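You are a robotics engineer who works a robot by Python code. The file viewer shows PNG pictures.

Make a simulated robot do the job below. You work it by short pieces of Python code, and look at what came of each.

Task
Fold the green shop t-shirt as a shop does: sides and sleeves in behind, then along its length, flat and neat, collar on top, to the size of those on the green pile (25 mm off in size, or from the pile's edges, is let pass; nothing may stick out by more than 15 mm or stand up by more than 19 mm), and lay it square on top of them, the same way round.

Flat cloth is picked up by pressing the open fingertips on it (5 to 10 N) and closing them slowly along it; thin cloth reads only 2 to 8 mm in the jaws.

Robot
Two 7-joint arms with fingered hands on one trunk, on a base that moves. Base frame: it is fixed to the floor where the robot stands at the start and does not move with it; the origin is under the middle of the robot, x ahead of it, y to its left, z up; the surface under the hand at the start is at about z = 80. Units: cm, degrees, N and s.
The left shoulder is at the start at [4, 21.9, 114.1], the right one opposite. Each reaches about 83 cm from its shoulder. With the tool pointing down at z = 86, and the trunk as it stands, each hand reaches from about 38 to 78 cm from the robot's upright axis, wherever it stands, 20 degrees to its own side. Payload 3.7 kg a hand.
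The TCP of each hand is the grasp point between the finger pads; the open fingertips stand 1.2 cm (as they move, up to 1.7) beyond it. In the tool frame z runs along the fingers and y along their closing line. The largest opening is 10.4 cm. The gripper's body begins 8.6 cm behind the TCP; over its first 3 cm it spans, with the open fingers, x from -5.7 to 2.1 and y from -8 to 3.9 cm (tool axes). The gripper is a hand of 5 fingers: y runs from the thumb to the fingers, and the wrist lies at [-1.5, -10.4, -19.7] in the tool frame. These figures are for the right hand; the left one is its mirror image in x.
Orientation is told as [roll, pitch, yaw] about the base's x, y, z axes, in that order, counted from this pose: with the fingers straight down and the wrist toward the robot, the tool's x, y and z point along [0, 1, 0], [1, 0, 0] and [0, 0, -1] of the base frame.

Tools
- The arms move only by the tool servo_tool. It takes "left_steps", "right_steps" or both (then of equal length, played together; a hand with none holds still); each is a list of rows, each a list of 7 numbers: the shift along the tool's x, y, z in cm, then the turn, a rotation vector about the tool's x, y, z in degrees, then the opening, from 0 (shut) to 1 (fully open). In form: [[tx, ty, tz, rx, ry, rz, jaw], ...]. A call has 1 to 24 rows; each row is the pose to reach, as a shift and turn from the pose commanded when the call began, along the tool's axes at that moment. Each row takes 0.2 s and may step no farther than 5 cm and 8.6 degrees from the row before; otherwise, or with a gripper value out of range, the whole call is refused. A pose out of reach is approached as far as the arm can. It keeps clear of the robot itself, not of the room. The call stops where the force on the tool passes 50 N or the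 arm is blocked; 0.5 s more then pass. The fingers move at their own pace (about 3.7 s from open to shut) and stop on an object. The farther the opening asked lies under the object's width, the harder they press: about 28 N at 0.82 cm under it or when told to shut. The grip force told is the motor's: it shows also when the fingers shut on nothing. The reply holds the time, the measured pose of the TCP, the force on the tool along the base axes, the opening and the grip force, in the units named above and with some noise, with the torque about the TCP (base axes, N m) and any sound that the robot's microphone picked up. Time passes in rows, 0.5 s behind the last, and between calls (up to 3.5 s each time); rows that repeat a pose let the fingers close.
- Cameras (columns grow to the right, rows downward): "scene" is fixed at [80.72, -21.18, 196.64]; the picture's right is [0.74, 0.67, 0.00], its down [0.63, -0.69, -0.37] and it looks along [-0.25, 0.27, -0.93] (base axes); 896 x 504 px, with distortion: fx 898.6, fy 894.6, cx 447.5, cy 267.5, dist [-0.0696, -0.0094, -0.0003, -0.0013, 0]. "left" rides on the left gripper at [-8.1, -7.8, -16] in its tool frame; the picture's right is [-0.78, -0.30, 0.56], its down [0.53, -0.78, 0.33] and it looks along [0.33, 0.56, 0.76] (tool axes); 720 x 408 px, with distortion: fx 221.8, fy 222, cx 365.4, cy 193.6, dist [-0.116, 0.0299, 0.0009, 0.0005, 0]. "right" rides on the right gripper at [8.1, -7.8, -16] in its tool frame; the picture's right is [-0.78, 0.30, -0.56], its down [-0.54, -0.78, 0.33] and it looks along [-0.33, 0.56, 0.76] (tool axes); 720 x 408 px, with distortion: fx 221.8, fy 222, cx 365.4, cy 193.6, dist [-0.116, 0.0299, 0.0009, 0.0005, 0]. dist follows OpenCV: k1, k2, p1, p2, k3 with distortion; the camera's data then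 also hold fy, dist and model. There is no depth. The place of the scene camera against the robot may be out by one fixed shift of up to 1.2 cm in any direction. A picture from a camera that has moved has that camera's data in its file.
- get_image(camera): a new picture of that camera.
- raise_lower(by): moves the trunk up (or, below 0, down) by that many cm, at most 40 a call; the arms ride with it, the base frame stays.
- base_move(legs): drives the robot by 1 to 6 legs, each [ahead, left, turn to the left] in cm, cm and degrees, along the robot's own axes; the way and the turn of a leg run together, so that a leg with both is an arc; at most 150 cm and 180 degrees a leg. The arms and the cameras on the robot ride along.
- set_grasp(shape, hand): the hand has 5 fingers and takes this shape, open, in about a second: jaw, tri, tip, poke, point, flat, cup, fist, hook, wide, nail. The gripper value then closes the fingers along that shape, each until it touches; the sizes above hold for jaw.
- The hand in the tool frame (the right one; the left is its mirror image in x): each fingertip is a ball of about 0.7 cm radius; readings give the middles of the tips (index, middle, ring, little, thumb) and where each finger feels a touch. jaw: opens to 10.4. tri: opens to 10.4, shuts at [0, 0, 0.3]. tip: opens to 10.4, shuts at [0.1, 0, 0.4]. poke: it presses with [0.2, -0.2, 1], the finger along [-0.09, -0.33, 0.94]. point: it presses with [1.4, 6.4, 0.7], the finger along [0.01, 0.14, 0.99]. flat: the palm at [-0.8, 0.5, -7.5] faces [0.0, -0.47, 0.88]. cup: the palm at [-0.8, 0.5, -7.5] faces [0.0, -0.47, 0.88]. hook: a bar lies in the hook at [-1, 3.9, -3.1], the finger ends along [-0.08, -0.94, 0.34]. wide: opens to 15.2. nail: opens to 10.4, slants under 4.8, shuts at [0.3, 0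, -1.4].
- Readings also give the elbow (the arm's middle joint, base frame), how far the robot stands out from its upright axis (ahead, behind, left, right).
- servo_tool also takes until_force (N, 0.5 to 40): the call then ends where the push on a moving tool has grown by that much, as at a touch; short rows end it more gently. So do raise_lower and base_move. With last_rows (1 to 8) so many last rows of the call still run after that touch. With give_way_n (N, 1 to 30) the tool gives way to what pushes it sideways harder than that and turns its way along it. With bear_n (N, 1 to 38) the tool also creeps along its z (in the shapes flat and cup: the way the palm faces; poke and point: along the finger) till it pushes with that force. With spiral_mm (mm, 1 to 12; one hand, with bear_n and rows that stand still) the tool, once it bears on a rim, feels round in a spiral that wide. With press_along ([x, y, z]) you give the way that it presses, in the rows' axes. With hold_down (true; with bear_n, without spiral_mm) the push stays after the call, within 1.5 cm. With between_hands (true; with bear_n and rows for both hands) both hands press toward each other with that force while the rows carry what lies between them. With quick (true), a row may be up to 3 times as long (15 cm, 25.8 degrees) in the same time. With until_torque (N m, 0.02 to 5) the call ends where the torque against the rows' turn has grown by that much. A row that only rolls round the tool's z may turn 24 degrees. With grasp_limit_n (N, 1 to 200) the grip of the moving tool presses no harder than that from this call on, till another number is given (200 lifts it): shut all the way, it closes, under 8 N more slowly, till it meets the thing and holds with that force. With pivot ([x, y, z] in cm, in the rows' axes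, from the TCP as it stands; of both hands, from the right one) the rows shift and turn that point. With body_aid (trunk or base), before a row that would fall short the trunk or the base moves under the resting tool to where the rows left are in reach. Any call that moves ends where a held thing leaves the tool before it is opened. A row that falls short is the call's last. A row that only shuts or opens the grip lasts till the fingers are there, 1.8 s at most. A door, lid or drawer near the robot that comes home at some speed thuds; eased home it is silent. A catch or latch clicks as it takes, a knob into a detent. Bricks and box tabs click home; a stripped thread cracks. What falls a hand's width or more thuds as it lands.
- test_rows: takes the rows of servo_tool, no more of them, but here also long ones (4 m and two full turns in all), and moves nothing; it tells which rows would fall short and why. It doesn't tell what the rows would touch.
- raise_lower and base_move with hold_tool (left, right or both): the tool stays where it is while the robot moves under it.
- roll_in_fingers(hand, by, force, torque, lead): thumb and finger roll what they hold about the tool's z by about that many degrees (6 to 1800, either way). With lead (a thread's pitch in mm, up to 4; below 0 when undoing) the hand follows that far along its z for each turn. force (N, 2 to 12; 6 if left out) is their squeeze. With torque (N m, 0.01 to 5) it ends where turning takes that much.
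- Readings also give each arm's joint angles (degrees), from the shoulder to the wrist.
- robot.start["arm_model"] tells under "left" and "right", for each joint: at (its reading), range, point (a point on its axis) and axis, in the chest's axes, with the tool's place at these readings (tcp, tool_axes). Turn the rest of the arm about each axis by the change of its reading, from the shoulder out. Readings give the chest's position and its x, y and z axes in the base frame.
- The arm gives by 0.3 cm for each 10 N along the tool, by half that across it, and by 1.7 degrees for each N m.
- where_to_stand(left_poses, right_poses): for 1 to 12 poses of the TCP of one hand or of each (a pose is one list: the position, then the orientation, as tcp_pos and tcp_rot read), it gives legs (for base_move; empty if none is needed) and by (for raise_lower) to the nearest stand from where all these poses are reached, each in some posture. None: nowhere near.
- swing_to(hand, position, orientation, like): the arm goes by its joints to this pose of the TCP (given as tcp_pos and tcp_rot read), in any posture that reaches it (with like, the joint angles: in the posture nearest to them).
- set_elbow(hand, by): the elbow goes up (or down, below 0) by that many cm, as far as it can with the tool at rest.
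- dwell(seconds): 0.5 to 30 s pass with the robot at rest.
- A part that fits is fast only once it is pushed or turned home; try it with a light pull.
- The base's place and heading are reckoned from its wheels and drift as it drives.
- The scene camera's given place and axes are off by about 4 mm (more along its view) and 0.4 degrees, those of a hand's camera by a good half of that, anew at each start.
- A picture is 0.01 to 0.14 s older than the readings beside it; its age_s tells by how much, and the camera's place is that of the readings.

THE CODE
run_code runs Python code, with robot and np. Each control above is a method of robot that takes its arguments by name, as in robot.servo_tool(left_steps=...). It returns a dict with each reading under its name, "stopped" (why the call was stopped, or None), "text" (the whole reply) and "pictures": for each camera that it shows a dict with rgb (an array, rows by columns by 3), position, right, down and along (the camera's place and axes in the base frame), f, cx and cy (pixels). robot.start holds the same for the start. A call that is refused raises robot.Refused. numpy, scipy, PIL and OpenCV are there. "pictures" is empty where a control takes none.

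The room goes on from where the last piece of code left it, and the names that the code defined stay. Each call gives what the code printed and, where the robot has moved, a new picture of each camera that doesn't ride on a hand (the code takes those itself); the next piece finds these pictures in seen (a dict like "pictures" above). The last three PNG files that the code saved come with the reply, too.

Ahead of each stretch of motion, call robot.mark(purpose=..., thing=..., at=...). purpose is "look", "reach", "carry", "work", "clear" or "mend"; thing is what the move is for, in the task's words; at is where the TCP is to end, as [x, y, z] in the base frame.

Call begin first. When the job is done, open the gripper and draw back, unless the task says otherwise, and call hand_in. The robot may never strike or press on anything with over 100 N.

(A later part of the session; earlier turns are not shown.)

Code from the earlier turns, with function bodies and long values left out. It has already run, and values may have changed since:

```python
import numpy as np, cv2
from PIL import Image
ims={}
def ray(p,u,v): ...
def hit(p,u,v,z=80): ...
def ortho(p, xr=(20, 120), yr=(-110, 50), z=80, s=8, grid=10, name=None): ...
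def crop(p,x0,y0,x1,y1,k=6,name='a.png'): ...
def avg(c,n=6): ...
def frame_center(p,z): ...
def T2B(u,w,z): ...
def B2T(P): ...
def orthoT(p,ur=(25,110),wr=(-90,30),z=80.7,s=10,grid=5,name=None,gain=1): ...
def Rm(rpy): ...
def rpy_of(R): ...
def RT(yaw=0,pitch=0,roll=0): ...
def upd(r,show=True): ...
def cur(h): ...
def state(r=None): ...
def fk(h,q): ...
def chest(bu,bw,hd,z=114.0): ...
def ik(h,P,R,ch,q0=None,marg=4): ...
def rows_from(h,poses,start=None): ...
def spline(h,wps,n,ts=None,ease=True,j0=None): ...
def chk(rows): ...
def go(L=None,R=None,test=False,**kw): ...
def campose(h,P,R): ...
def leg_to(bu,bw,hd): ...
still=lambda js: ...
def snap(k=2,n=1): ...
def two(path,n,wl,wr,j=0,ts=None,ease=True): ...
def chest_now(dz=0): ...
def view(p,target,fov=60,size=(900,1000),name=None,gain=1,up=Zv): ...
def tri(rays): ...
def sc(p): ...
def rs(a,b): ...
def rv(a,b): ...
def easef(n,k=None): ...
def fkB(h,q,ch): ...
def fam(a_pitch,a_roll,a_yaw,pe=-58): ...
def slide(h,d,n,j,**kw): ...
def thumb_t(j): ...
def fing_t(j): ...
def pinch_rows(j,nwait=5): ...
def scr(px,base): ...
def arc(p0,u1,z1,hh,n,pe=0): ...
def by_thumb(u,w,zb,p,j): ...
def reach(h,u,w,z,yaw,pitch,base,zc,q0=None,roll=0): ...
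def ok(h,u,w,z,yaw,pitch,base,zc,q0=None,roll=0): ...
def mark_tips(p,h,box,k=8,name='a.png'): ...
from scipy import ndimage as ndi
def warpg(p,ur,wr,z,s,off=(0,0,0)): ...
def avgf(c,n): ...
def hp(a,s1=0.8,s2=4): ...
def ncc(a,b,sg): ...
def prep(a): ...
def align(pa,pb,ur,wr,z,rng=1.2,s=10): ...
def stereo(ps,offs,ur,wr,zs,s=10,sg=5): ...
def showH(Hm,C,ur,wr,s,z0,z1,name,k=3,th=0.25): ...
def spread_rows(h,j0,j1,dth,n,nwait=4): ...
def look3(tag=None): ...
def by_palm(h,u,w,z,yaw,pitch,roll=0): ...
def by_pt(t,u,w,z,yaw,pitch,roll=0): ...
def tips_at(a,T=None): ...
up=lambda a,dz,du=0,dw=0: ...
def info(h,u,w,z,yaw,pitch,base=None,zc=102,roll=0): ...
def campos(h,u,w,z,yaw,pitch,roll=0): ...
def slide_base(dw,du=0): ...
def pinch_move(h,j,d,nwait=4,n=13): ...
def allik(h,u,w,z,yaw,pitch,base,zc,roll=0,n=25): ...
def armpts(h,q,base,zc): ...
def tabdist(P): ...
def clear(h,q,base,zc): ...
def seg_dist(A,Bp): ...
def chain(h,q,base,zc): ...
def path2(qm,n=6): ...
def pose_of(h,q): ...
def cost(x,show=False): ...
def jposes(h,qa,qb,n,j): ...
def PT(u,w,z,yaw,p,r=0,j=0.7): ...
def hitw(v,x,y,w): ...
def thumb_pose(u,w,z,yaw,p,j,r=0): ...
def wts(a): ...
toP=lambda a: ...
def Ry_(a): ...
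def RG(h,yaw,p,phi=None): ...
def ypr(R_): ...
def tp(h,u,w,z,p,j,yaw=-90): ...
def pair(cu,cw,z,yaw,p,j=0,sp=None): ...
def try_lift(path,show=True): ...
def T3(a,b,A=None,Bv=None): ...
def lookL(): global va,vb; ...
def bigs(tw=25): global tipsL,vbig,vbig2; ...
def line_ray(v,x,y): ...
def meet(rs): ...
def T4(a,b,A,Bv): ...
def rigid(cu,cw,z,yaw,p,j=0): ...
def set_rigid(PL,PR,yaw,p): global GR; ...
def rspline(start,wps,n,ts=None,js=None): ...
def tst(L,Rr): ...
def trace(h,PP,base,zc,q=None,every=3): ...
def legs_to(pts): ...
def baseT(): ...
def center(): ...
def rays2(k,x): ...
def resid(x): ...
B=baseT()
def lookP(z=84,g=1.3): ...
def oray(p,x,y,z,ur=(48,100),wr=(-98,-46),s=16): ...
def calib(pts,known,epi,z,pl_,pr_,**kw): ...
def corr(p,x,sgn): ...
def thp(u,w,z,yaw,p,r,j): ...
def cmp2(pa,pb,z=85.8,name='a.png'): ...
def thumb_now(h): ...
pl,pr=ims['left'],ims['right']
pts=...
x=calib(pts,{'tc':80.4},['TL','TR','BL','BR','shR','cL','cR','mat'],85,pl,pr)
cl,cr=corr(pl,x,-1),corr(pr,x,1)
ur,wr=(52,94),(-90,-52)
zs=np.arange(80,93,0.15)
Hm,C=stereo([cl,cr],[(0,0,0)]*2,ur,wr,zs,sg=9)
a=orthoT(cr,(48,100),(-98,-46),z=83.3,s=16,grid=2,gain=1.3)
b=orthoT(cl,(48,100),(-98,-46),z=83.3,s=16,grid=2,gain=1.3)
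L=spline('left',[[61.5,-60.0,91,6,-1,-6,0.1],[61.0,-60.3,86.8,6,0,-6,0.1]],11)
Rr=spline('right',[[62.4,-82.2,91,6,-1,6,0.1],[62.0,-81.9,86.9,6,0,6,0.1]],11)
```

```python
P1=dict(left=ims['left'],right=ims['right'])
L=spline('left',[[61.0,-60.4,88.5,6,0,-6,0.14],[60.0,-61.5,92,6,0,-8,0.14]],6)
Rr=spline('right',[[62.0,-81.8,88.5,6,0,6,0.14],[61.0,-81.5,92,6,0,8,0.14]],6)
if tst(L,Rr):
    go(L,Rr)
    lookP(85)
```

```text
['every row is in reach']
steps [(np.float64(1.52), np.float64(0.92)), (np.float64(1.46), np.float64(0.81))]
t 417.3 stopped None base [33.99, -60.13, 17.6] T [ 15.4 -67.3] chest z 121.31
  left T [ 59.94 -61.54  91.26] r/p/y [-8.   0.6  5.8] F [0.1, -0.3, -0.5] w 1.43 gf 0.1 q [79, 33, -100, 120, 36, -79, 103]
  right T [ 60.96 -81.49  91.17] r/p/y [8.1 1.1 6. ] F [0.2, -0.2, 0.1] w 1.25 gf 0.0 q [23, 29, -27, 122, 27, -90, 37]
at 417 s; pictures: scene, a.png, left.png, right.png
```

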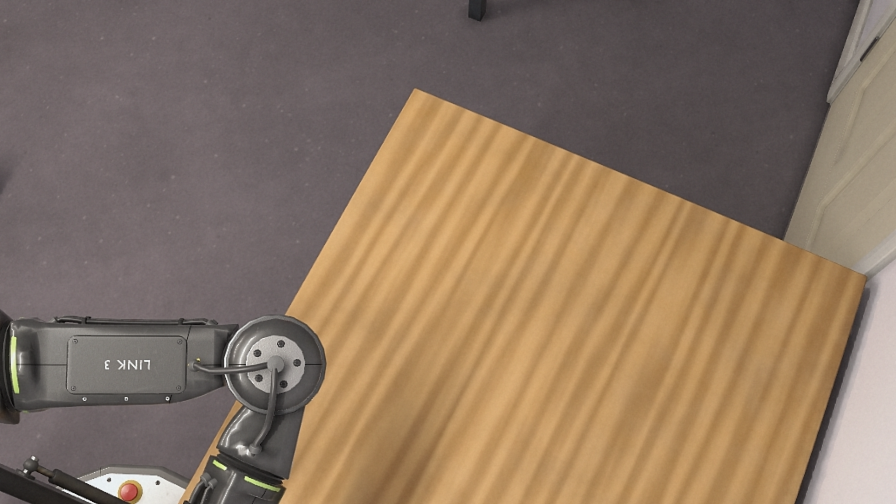

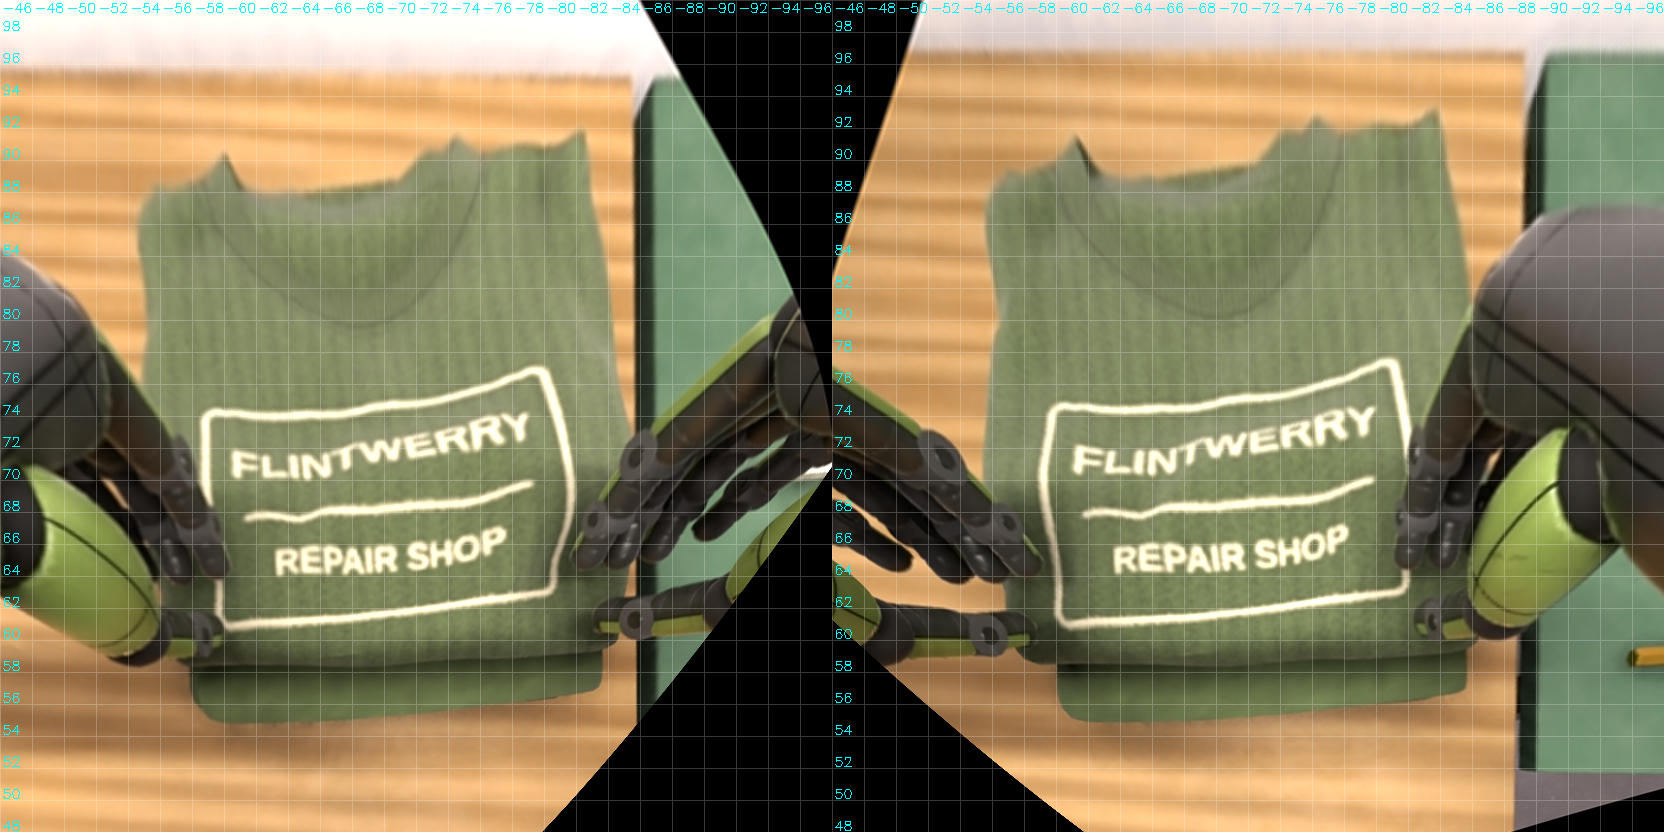

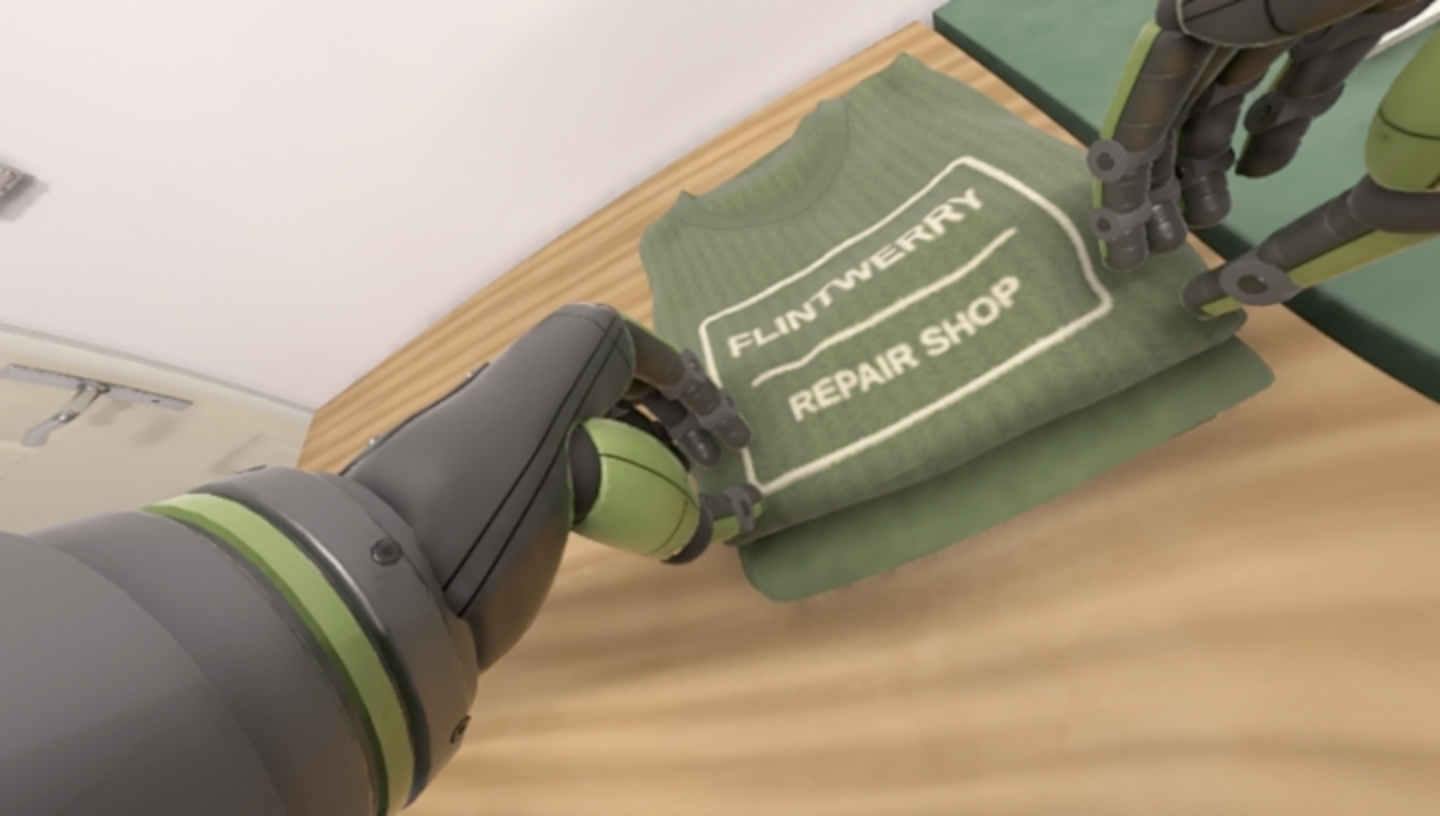

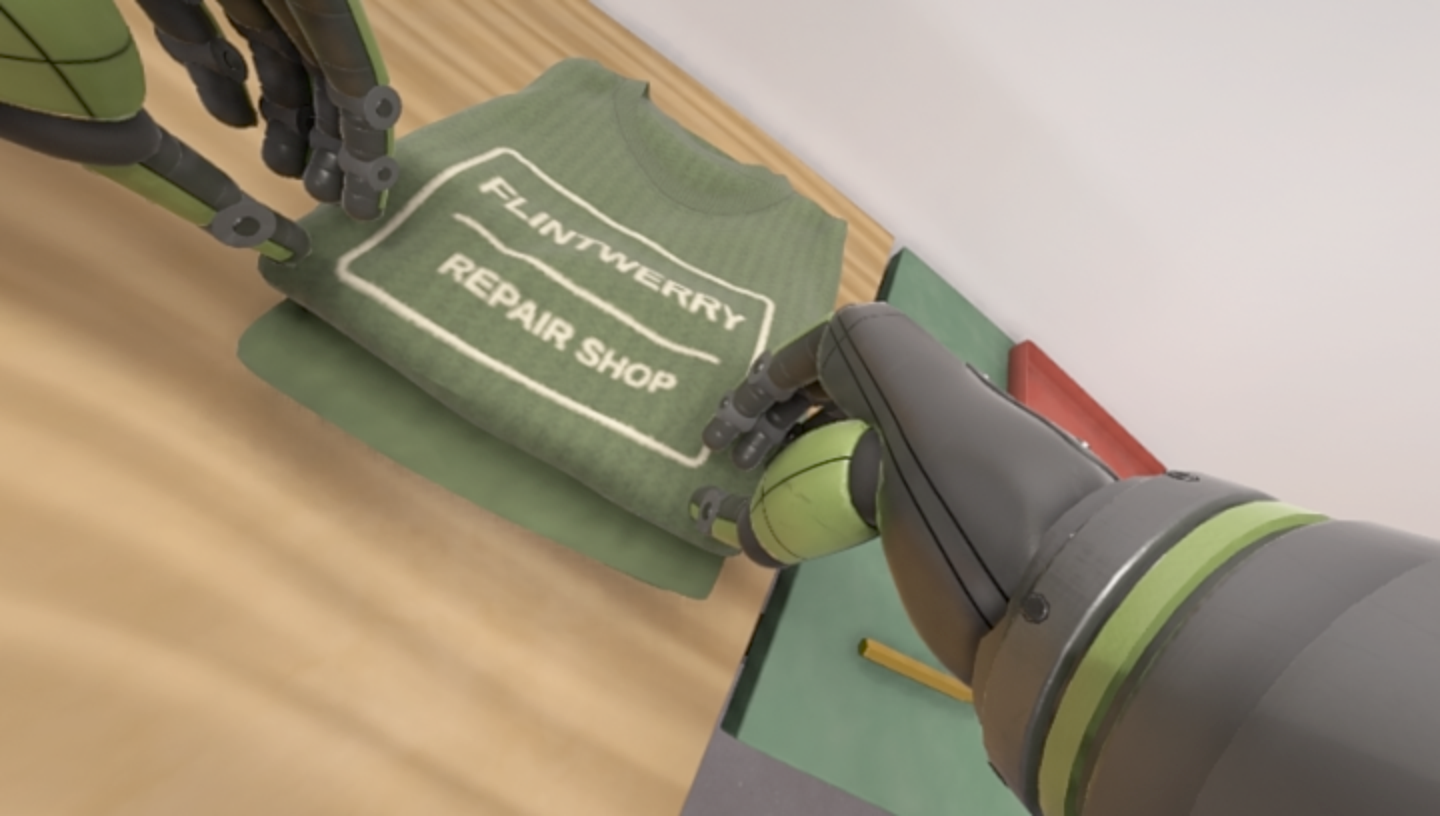

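```python
def costvol(ps,ur,wr,zs,s=10,sg=4):
    sc_=[];vv=[]
    for z in zs:
        A=[];Vd=[]
        for p in ps:
            g=warpg(p,ur,wr,z,s);A.append(prep(g));Vd.append(ndi.minimum_filter(g,5)>0.5)
        v=(Vd[0]&Vd[1]);sc_.append(ncc(A[0],A[1],sg)*v)
    return np.array(sc_,np.float32)
def sgm(V,lam=0.05,cap=1.2,sub=3):
    Cst=1-V[:,::sub,::sub];n=Cst.shape[0]
    k=np.arange(n);D=np.minimum(lam*np.abs(k[:,None]-k[None])**1.5,cap*3).astype(np.float32)
    tot=np.zeros_like(Cst)
    for ax in(1,2):
        for rev in(False,True):
            X=np.moveaxis(Cst,ax,0);X=X[::-1] if rev else X
            Lr=np.empty_like(X);Lr[0]=X[0]
            for i in range(1,len(X)):
                m=(Lr[i-1][None]+D[:,:,None]).min(1);Lr[i]=X[i]+m-m.min(0)
            Lr=Lr[::-1] if rev else Lr
            tot+=np.moveaxis(Lr,0,ax)
    return tot.argmin(0)
def hmap(cl,cr,ur=(54,94),wr=(-88,-52),z0=83,z1=89,name='h.png',sg=5,pr_=True):
    zs=np.arange(81,91,0.15);V=costvol([cl,cr],ur,wr,zs,sg=sg);I=sgm(V,lam=0.06)
    I=cv2.resize(I.astype(np.uint8),None,fx=3,fy=3,interpolation=cv2.INTER_NEAREST)[:V.shape[1],:V.shape[2]].astype(int)
    Hm=zs[I];C=np.take_along_axis(V,I[None],0)[0]
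    showH(Hm,C,ur,wr,10,z0,z1,name,k=2,th=0.15)
    if pr_:
        ws=np.arange(-56,-85,-2);print('    ',' '.join('%5d'%w for w in ws))
        for u in range(90,57,-2):
            r=int((ur[1]-u)*10);print('%4d'%u,' '.join(('%5.1f'%Hm[r,int((wr[1]-w)*10)] if C[r,int((wr[1]-w)*10)]>0.3 else '    .') for w in ws))
    return Hm,C
pl,pr=ims['left'],ims['right'];P2=dict(left=pl,right=pr)
pts={'tc':((632,77),(1524,51)),'TL':((207,412),(1056,406)),'TR':((540,370),(1393,362)),'BL':((224,626),(1063,625)),'BR':((551,590),(1404,590)),'mat':((656,79),(1547,54)),'shR':((584,130),(1436,110)),'cL':((224,152),(1076,135)),'cR':((456,135),(1316,115)),'pileR':((600,688),(1465,688))}
x=calib(pts,{'tc':80.4},['TL','TR','BL','BR','shR','cL','cR','mat'],85,pl,pr)
cl,cr=corr(pl,x,-1),corr(pr,x,1)
Hm,C=hmap(cl,cr)
```

```text
[ 0.38  0.49  0.51  0.13  0.3  -0.13]
   tc [104.7 -90.5  80.3] 0.02
   TL [ 74.2 -59.6  85.2] 0.01
   TR [ 76.3 -80.2  85.8] 0.01
   BL [ 60.4 -61.   86.5] 0.03
   BR [ 63.1 -81.1  85. ] 0.02
   mat [103.6 -91.9  80.8] 0.0
   shR [ 88.9 -82.2  87.1] 0.02
   cL [ 90.8 -60.7  85.2] 0.02
   cR [ 92.3 -75.5  85. ] 0.01
   pileR [ 57.4 -85.9  82.6] 0.12
       -56   -58   -60   -62   -64   -66   -68   -70   -72   -74   -76   -78   -80   -82   -84
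  90  87.0  85.2  85.4  84.9  84.5  84.5  84.6  84.8  85.1  85.2  85.4  85.5  85.8  86.9  86.6
  88  87.6  86.4  85.7  88.2  86.1  88.1  87.8  87.6  85.2  85.2  85.2  85.2  85.5  86.9  86.3
  86  85.7  85.5  85.1  85.4  85.4  85.4  85.1  85.1  84.9  84.9  84.9  85.1  85.4  86.1  86.0
  84  85.7  85.4  85.1  85.1  85.1  84.8  84.6  84.3  84.5  84.5  84.9  85.1  85.5  85.8  85.8
  82  85.5  85.5  85.1  85.1  84.8  84.8  84.5  84.2  84.3  84.6  84.9  85.2  85.5  85.8  85.8
  80  89.6  85.5  85.1  85.1  84.9  84.9  84.5  84.3  84.3  84.6  84.9  85.2  85.7  86.0  86.0
  78  88.5  85.7  85.1  84.9  84.9  84.9  84.6  84.5  84.5  84.6  84.9  85.4  85.8  86.3  87.9
  76  85.7  85.5  85.1  85.1  84.9  84.9  84.6  84.6  84.8  84.9  85.2  85.7  86.3  86.6  88.5
  74  89.3  85.7  85.5  85.2  85.2  85.2  85.2  85.2  85.4  85.5  86.0  86.1  86.6  86.6  87.2
  72  86.3  86.9  86.0  86.0  85.5  85.5  85.8  86.1  86.3  86.4  86.7  86.9  86.9  87.3     .
  70  87.3     .  86.6  86.3  86.0  85.8  86.1  86.4  86.6  86.6  86.7  87.0  87.5     .  87.5
  68     .  88.1  87.0  86.6  86.4  86.3  86.3  86.6  86.6  86.4  86.4  87.0     .     .     .
  66     .  88.4     .  86.7  86.7  86.6  86.1  85.7  85.7  85.7  86.1  86.7     .     .     .
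  64  86.3     .     .  86.4  86.7  86.7  85.8  85.4  85.4  85.4  86.1  86.4  85.5  85.1  85.2
  62  89.4     .  86.4  86.6  86.7  86.3  85.5  85.4  85.4  85.7  86.0  86.0  85.5  85.5  87.9
  60  89.9  81.0  86.7  86.3  86.7  85.7  85.2  85.2  85.2  85.5  85.7  85.5  85.4  84.6  83.1
  58  81.0  81.3  82.5  82.8  83.6  85.2  83.0  83.3  85.1  85.4  85.8  82.8  82.8  83.0  83.0
at 417 s; pictures: h.png
```

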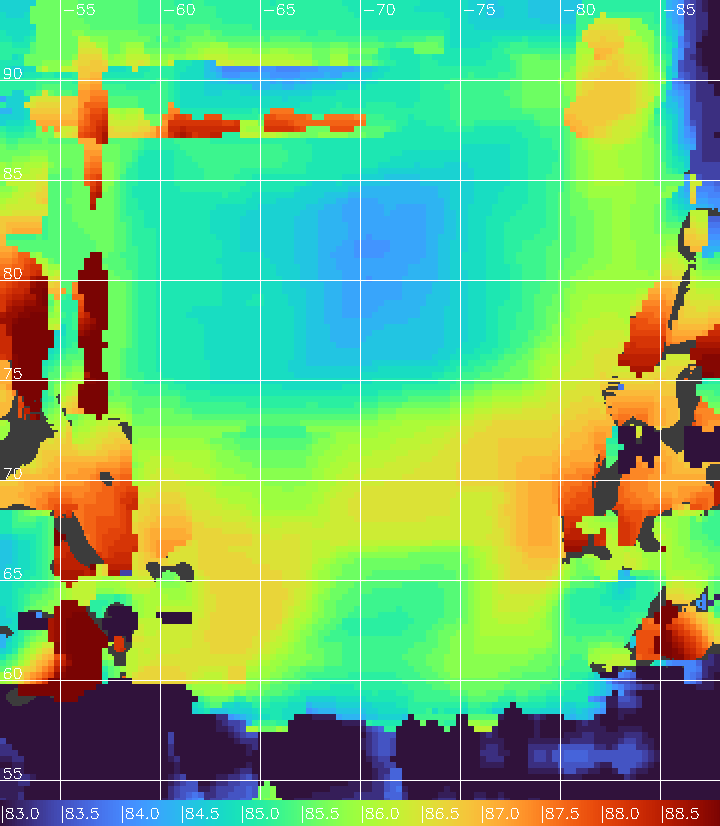

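```python
def fp(u,w,z,yaw,p,r,j): return by_pt(fing_t(j),u,w,z,yaw,p,r)+[j]
L=spline('left',[fp(61.0,-63.8,89.2,4,0,-12,0.3),fp(60.6,-64.0,86.3,4,0,-12,0.33)],9)
Rr=spline('right',[fp(61.6,-79,89.2,4,0,12,0.3),fp(61.3,-78.8,86.4,4,0,12,0.33)],9)
print(campos('left',*fp(60.6,-64.0,86.3,4,0,-12,0.33)[:6]),campos('right',*fp(61.3,-78.8,86.4,4,0,12,0.33)[:6]))
if tst(L,Rr):
    robot.mark(purpose='work',thing='crease the fold of the green t-shirt',at=[float(x) for x in L[-1][0]])
    go(L,Rr)
    r=robot.servo_tool(left_steps=still([0.33]*5),right_steps=still([0.33]*5),bear_n=12);upd(r)
    lookP(85)
    P3=dict(left=ims['left'],right=ims['right'])
```

```text
[ 50.74017344 -69.21373096 104.02570535] [ 50.81051749 -75.00923135 104.12570535]
['every row is in reach']
steps [(np.float64(0.99), np.float64(1.6)), (np.float64(1.0), np.float64(1.61))]
t 420.2 stopped None base [33.99, -60.13, 17.6] T [ 15.4 -67.3] chest z 121.36
  left T [ 58.2  -64.14  86.69] r/p/y [-11.9  -0.1   4.1] F [0.7, 0.0, 1.4] w 3.33 gf 0.1 q [72, 30, -103, 118, 26, -75, 108]
  right T [ 58.89 -79.06  86.84] r/p/y [11.9 -0.2  4.3] F [0.4, -0.2, 1.1] w 3.38 gf 0.1 q [14, 28, -29, 122, 20, -81, 41]
t 421.8 stopped None base [33.99, -60.13, 17.6] T [ 15.4 -67.3] chest z 121.37
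  left T [ 58.33 -64.24  86.07] r/p/y [-11.7  -0.7   4.2] F [-0.4, 1.9, 9.5] w 3.28 gf 0.0 q [71, 30, -103, 117, 24, -75, 109]
  right T [ 58.99 -78.85  86.14] r/p/y [11.8 -0.9  4.2] F [1.2, -1.4, 9.9] w 3.25 gf 0.0 q [13, 27, -29, 121, 18, -79, 41]
at 422 s; pictures: scene, a.png, left.png, right.png
```

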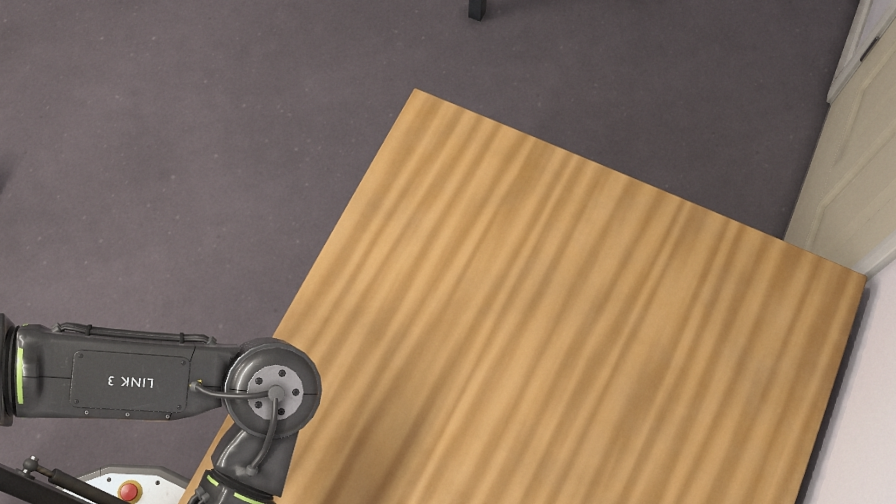

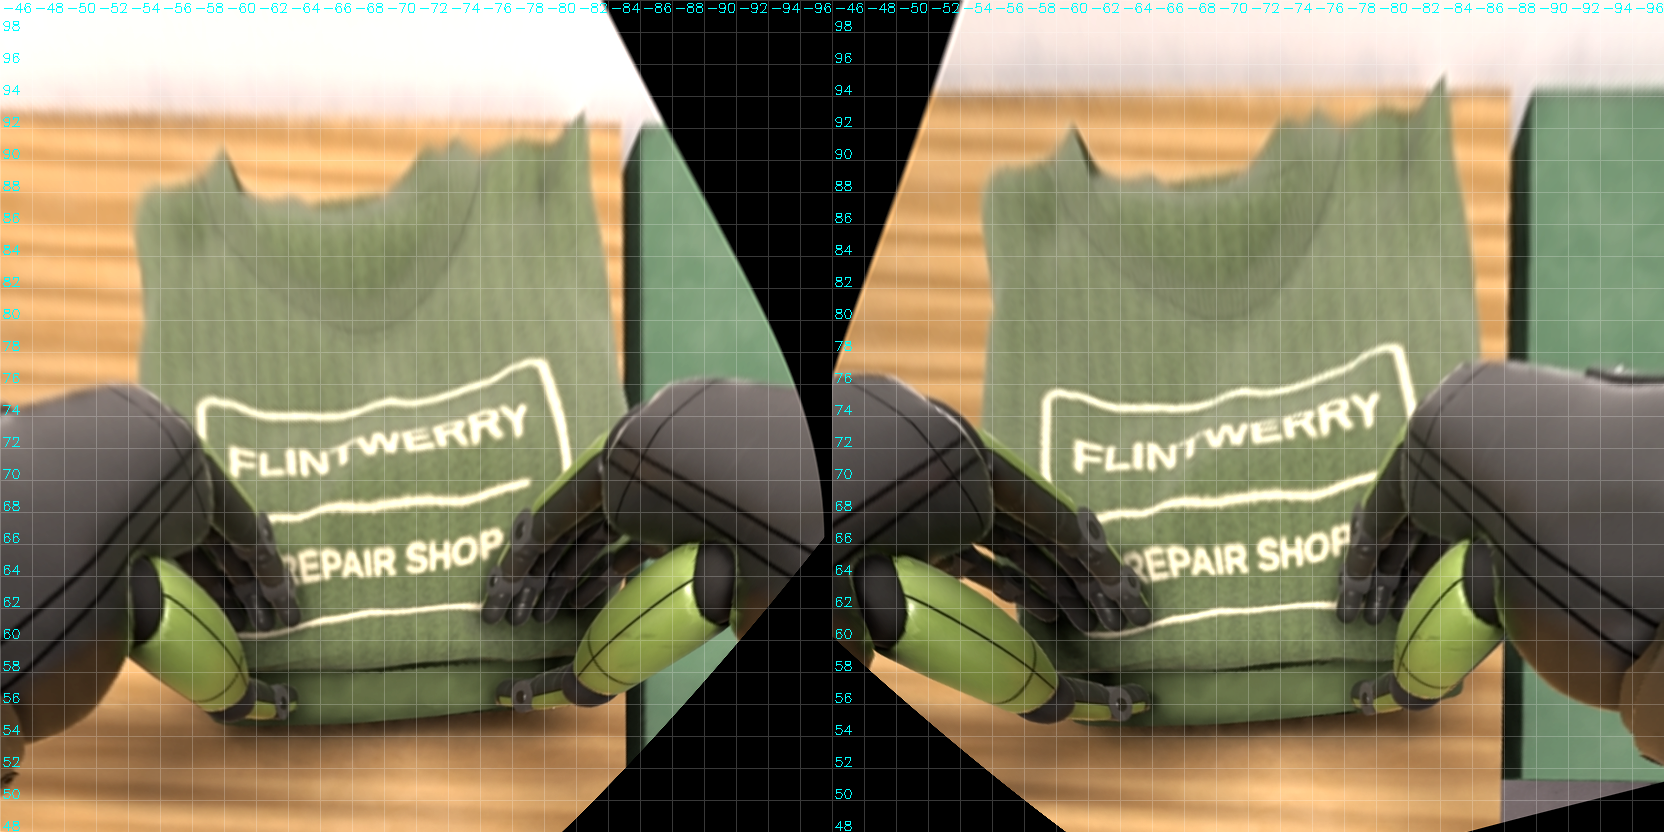

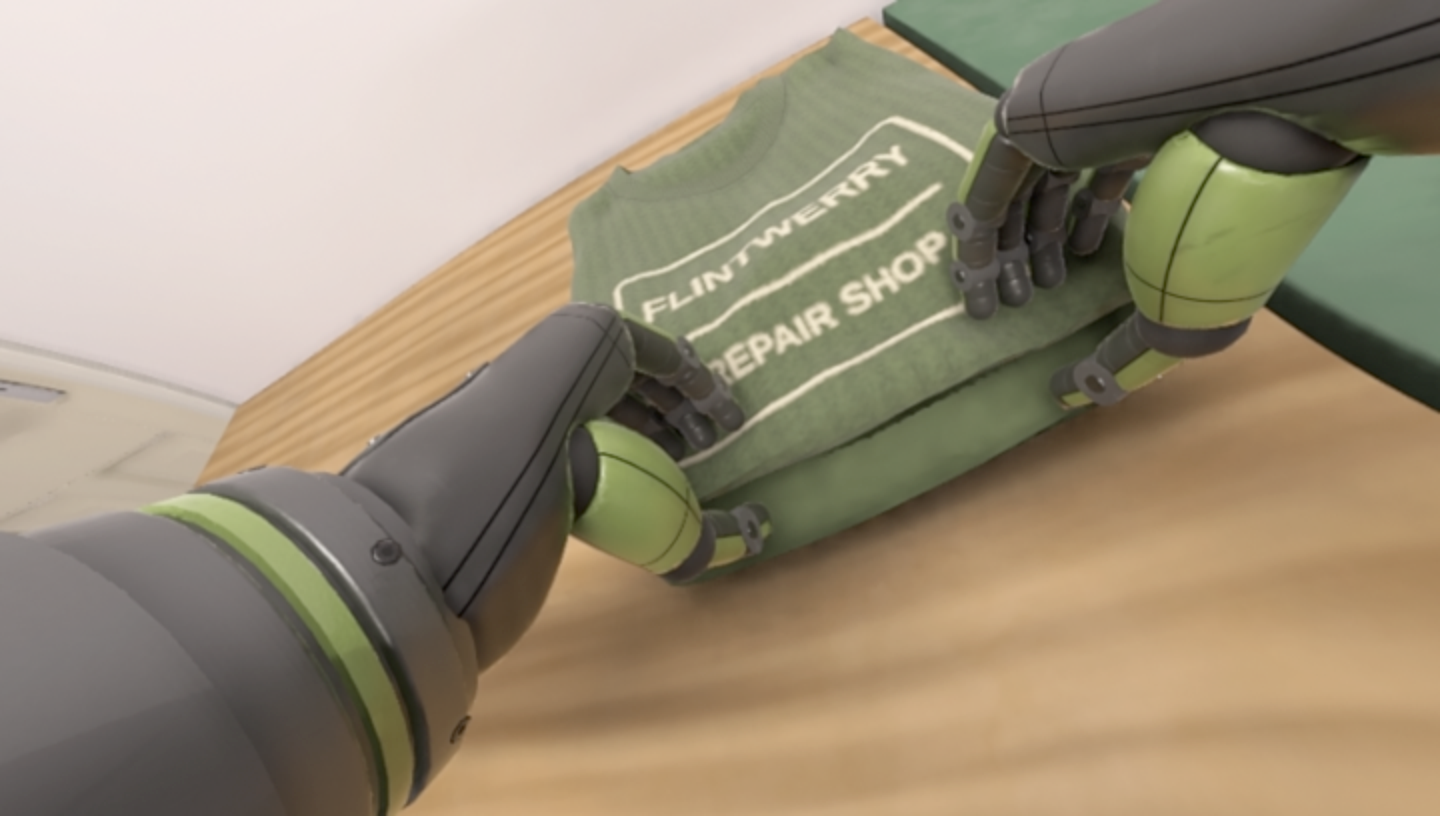

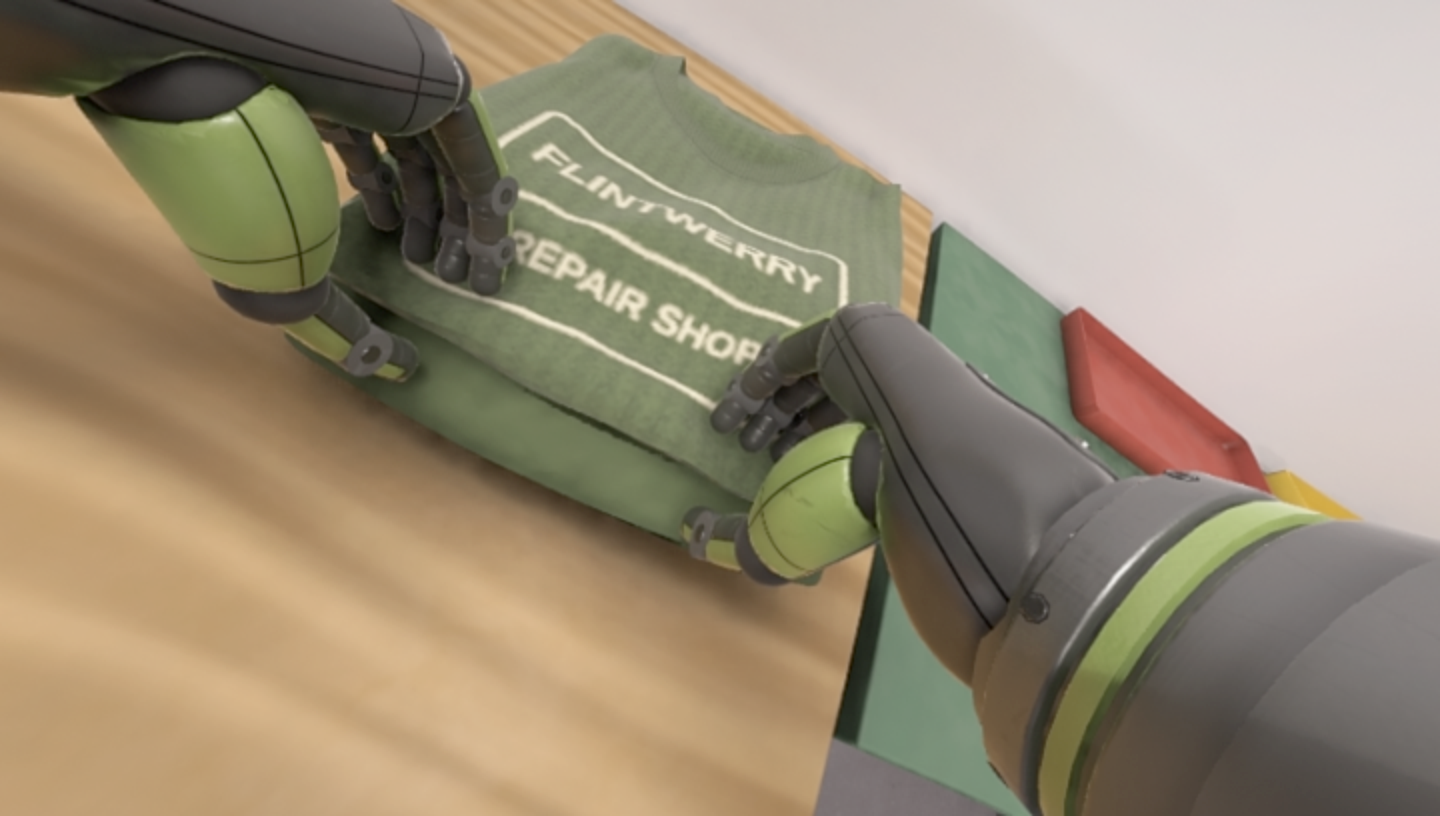

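```python
robot.mark(purpose='work',thing='square the green t-shirt with the pile',at=[float(x) for x in T2B(57.1,-64.6,86.2)])
lr=still([0.33]*5)+slide('left',(-1.3,-0.35,0),7,0.33)
rr=still([0.33]*5)+slide('right',(-1.1,-0.35,0),7,0.33)
r=robot.servo_tool(left_steps=lr,right_steps=rr,bear_n=4);upd(r)
lookP(85)
P4=dict(left=ims['left'],right=ims['right'])
rows=[]
for p_ in(P3,P4):
    rows.append(np.hstack([orthoT(p_[c],(52,68),(-86,-54),z=84.3,s=26,grid=1,gain=1.6) for c in('left','right')]))
Image.fromarray(np.vstack(rows)).save('left.png')
cmp2(P3,P4,85,'right.png')
```

```text
t 424.8 stopped None base [33.99, -60.13, 17.6] T [ 15.4 -67.3] chest z 121.36
  left T [ 56.92 -64.57  86.02] r/p/y [-11.9  -0.1   4. ] F [0.9, 0.5, 1.5] w 3.3 gf 0.1 q [70, 30, -103, 119, 24, -77, 110]
  right T [ 57.82 -79.18  86.22] r/p/y [12.1 -0.2  4.3] F [0.9, 0.3, 2.4] w 3.48 gf 0.1 q [11, 28, -29, 124, 19, -80, 41]
at 425 s; pictures: scene, a.png, left.png, right.png
```

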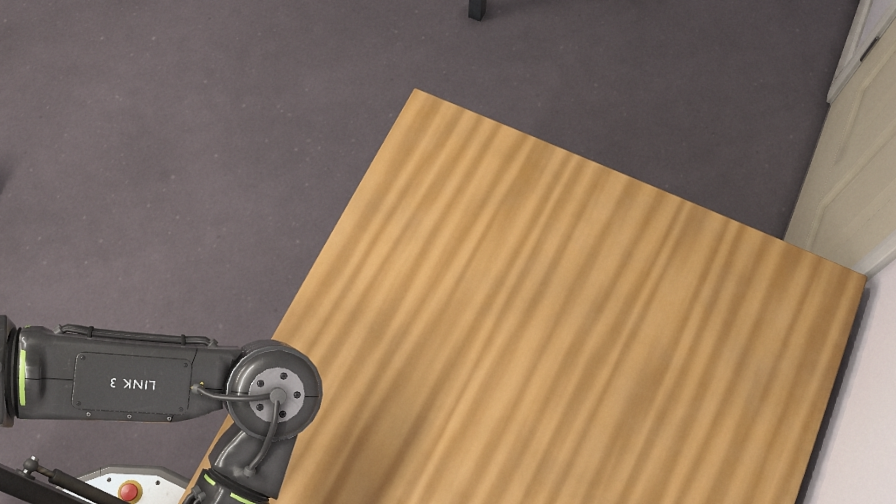

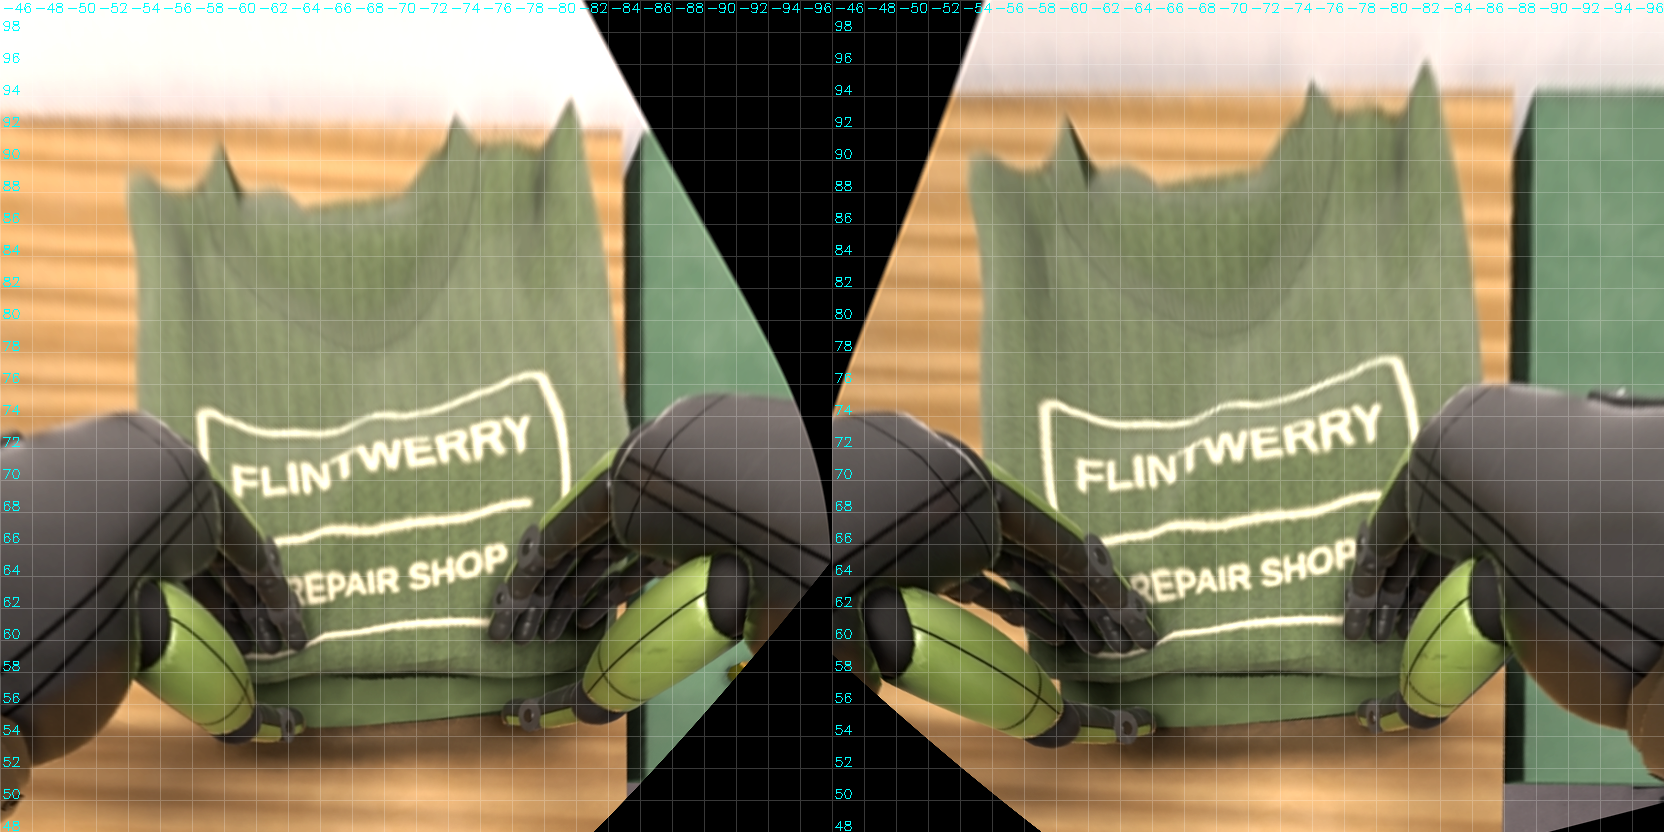

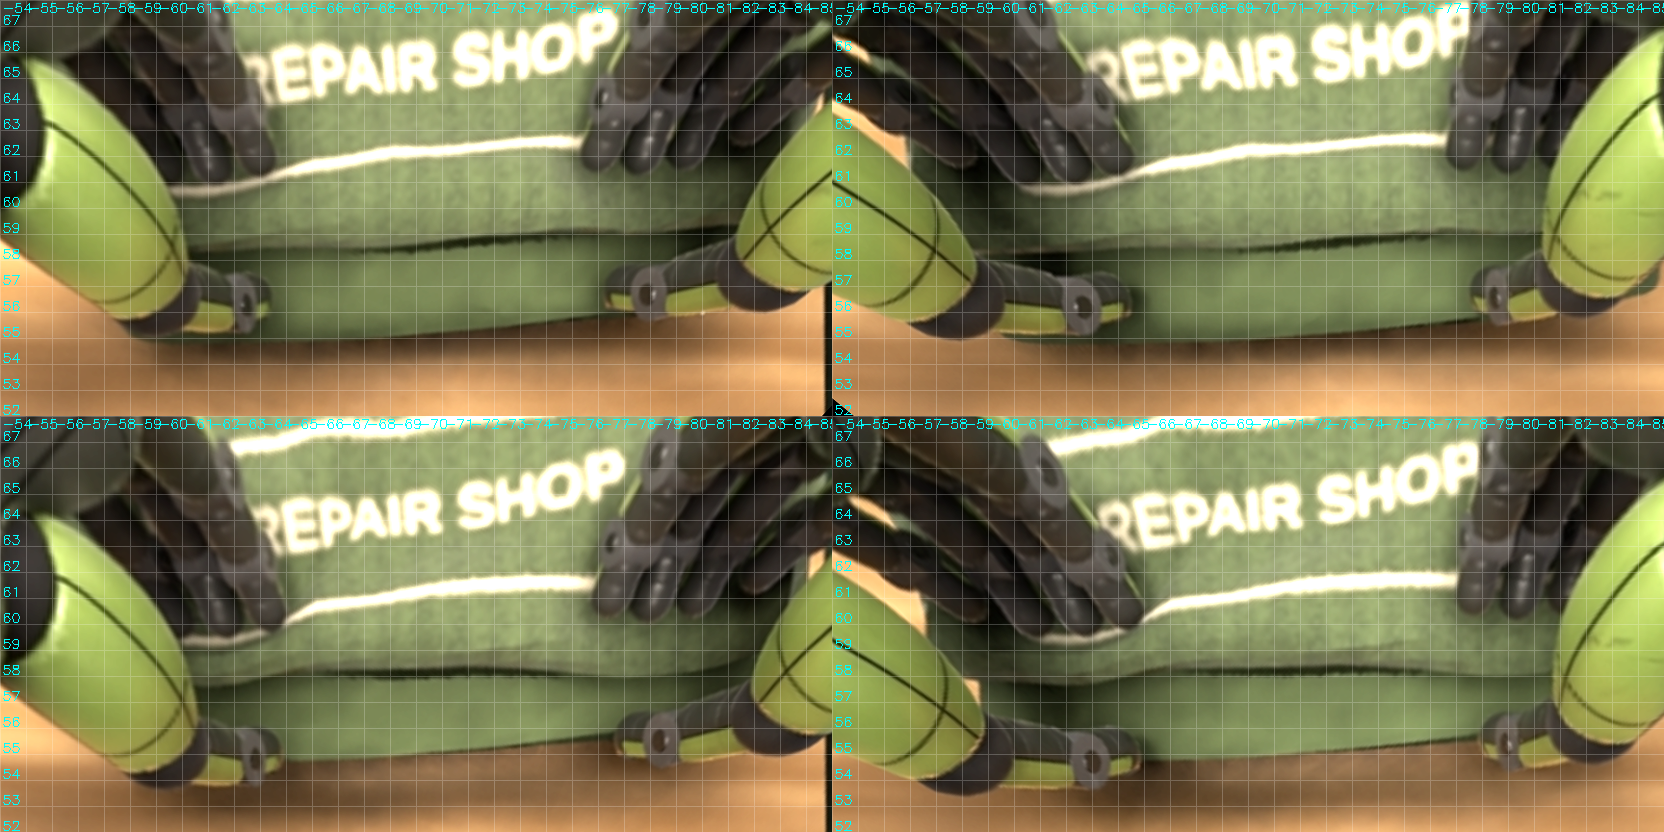

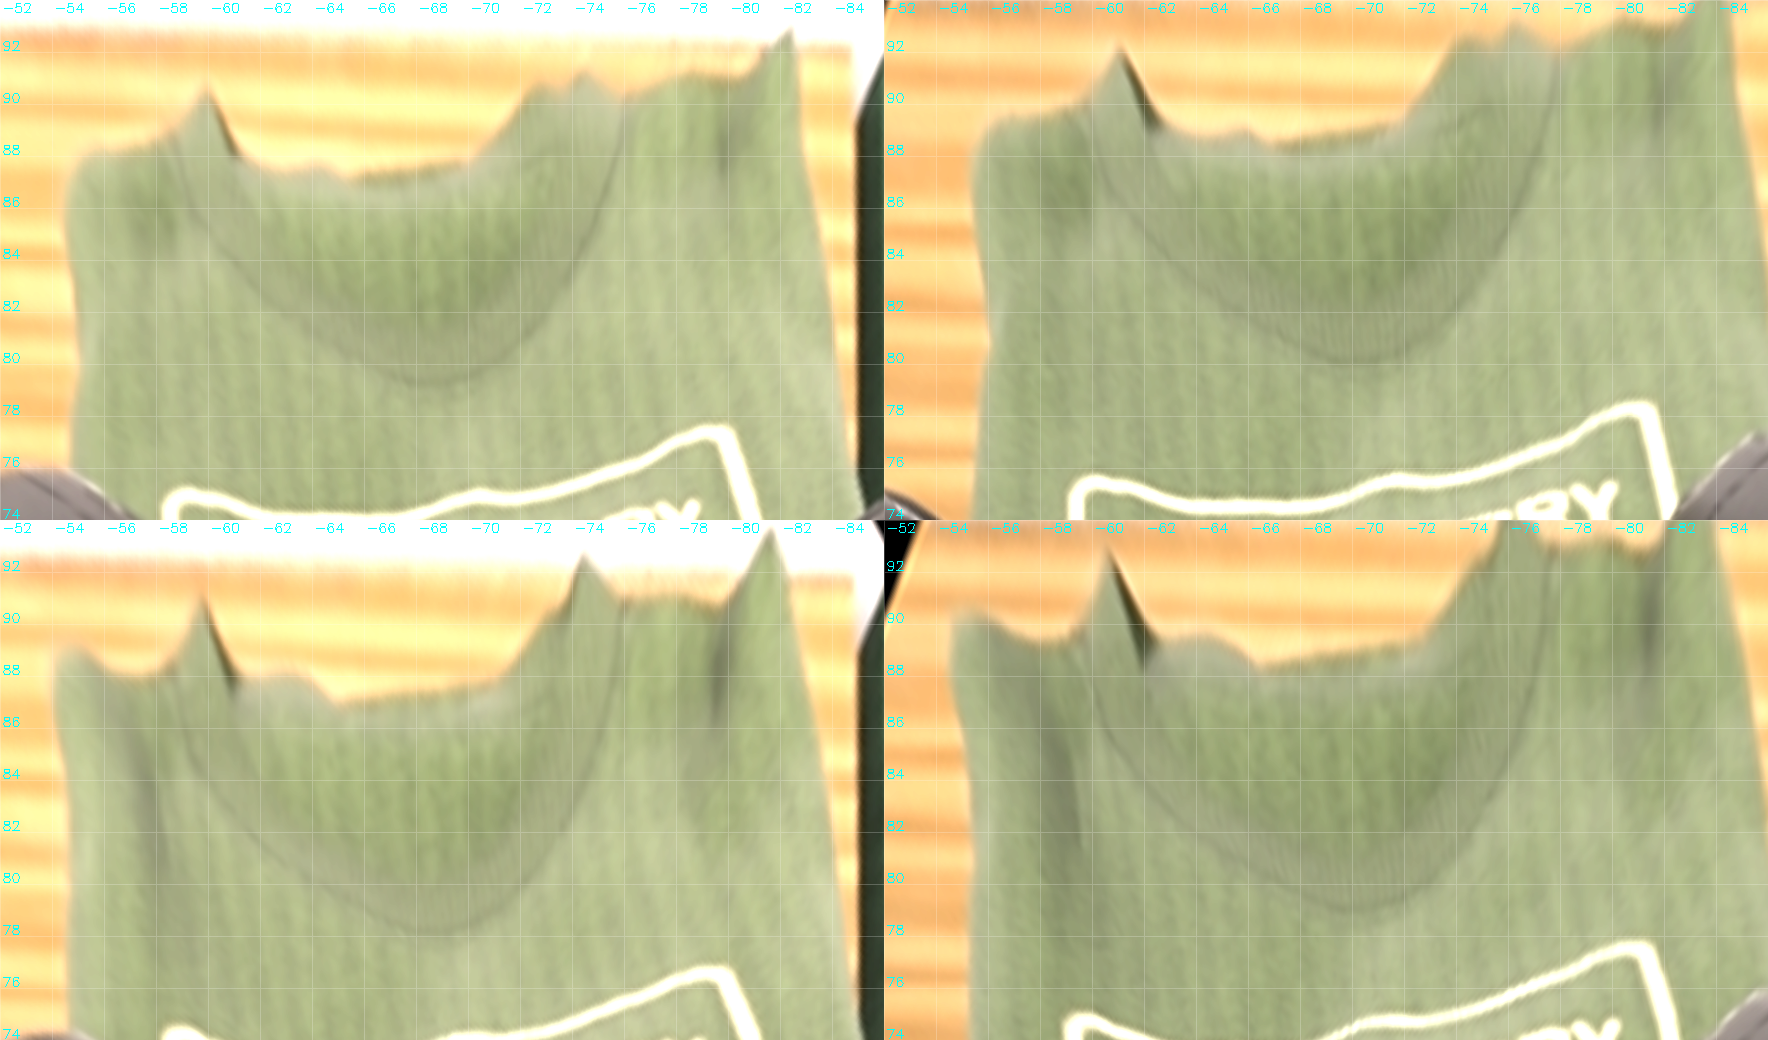

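```python
robot.mark(purpose='mend',thing='front layer of the green t-shirt',at=[float(x) for x in T2B(58.8,-64.3,86.2)])
lr=still([0.33]*2)+slide('left',(1.9,0.3,0),8,0.33)
rr=still([0.33]*2)+slide('right',(1.6,0.3,0),8,0.33)
r=robot.servo_tool(left_steps=lr,right_steps=rr,bear_n=3.5);upd(r)
lookP(85)
P5=dict(left=ims['left'],right=ims['right'])
rows=[]
for p_ in(P3,P5):
    rows.append(np.hstack([orthoT(p_[c],(52,68),(-86,-54),z=84.3,s=26,grid=1,gain=1.6) for c in('left','right')]))
Image.fromarray(np.vstack(rows)).save('left.png')
cmp2(P3,P5,85,'right.png')
for bu in(15.4,5,0,-5):
  for zc in (121.3,112):
    print(bu,zc)
    for h,w_,rl in(('left',-60,0),('right',-80,0)):
        print('  ',h,info(h,*thp(57,w_,84,4,-50,rl,0.6)[:5],base=(bu,B[1],1),zc=zc))
```

```text
t 427.3 stopped None base [33.99, -60.14, 17.6] T [ 15.4 -67.3] chest z 121.36
  left T [ 58.63 -64.44  85.89] r/p/y [-11.9  -0.1   4. ] F [-2.3, -2.2, 4.2] w 3.3 gf 0.0 q [70, 30, -102, 116, 25, -74, 107]
  right T [ 59.24 -79.    86.18] r/p/y [11.9 -0.1  4.2] F [-2.7, -1.3, 4.3] w 3.38 gf 0.1 q [14, 27, -29, 120, 20, -80, 40]
15.4 121.3
   left [62, 20, -126, 112, -32, -111, 120] e0.00 el[45, -35, 106] d37.6
   right [-1, 37, -51, 118, -67, -53, 91] e0.00 el[21, -107, 95] d34.9
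15.4 112
   left [63, 27, -112, 127, -33, -111, 102] e0.00 el[45, -32, 98] d30.8
   right [-11, 24, -30, 134, -46, -45, 55] e0.00 el[17, -101, 83] d27.5
5 121.3
   left [66, 20, -120, 97, -26, -93, 122] e0.00 el[36, -36, 108] d43.6
   right [-5, -3, -8, 103, -25, -12, 21] e0.00 el[9, -87, 90] d41.1
5 112
   left [75, 25, -114, 111, -20, -95, 113] e0.00 el[37, -33, 104] d37.9
   right [5, 18, -26, 118, -33, -40, 48] e0.00 el[15, -98, 82] d35.1
0 121.3
   left [68, 18, -118, 87, -24, -84, 124] e0.00 el[32, -37, 109] d47.0
   right [4, -3, -8, 94, -25, -12, 22] e0.00 el[9, -87, 90] d44.7
0 112
   left [76, 24, -112, 101, -18, -86, 114] e0.00 el[32, -34, 104] d41.8
   right [13, 16, -25, 108, -29, -37, 46] e0.00 el[14, -97, 83] d39.2
-5 121.3
   left [69, 15, -117, 76, -22, -75, 126] e0.00 el[27, -38, 109] d50.7
   right [13, -4, -6, 83, -23, -9, 20] e0.00 el[9, -87, 91] d48.5
-5 112
   left [77, 21, -111, 90, -16, -78, 115] e0.00 el[28, -35, 105] d45.9
   right [20, 14, -25, 97, -27, -33, 45] e0.00 el[12, -96, 84] d43.4
at 427 s; pictures: scene, a.png, left.png, right.png
```

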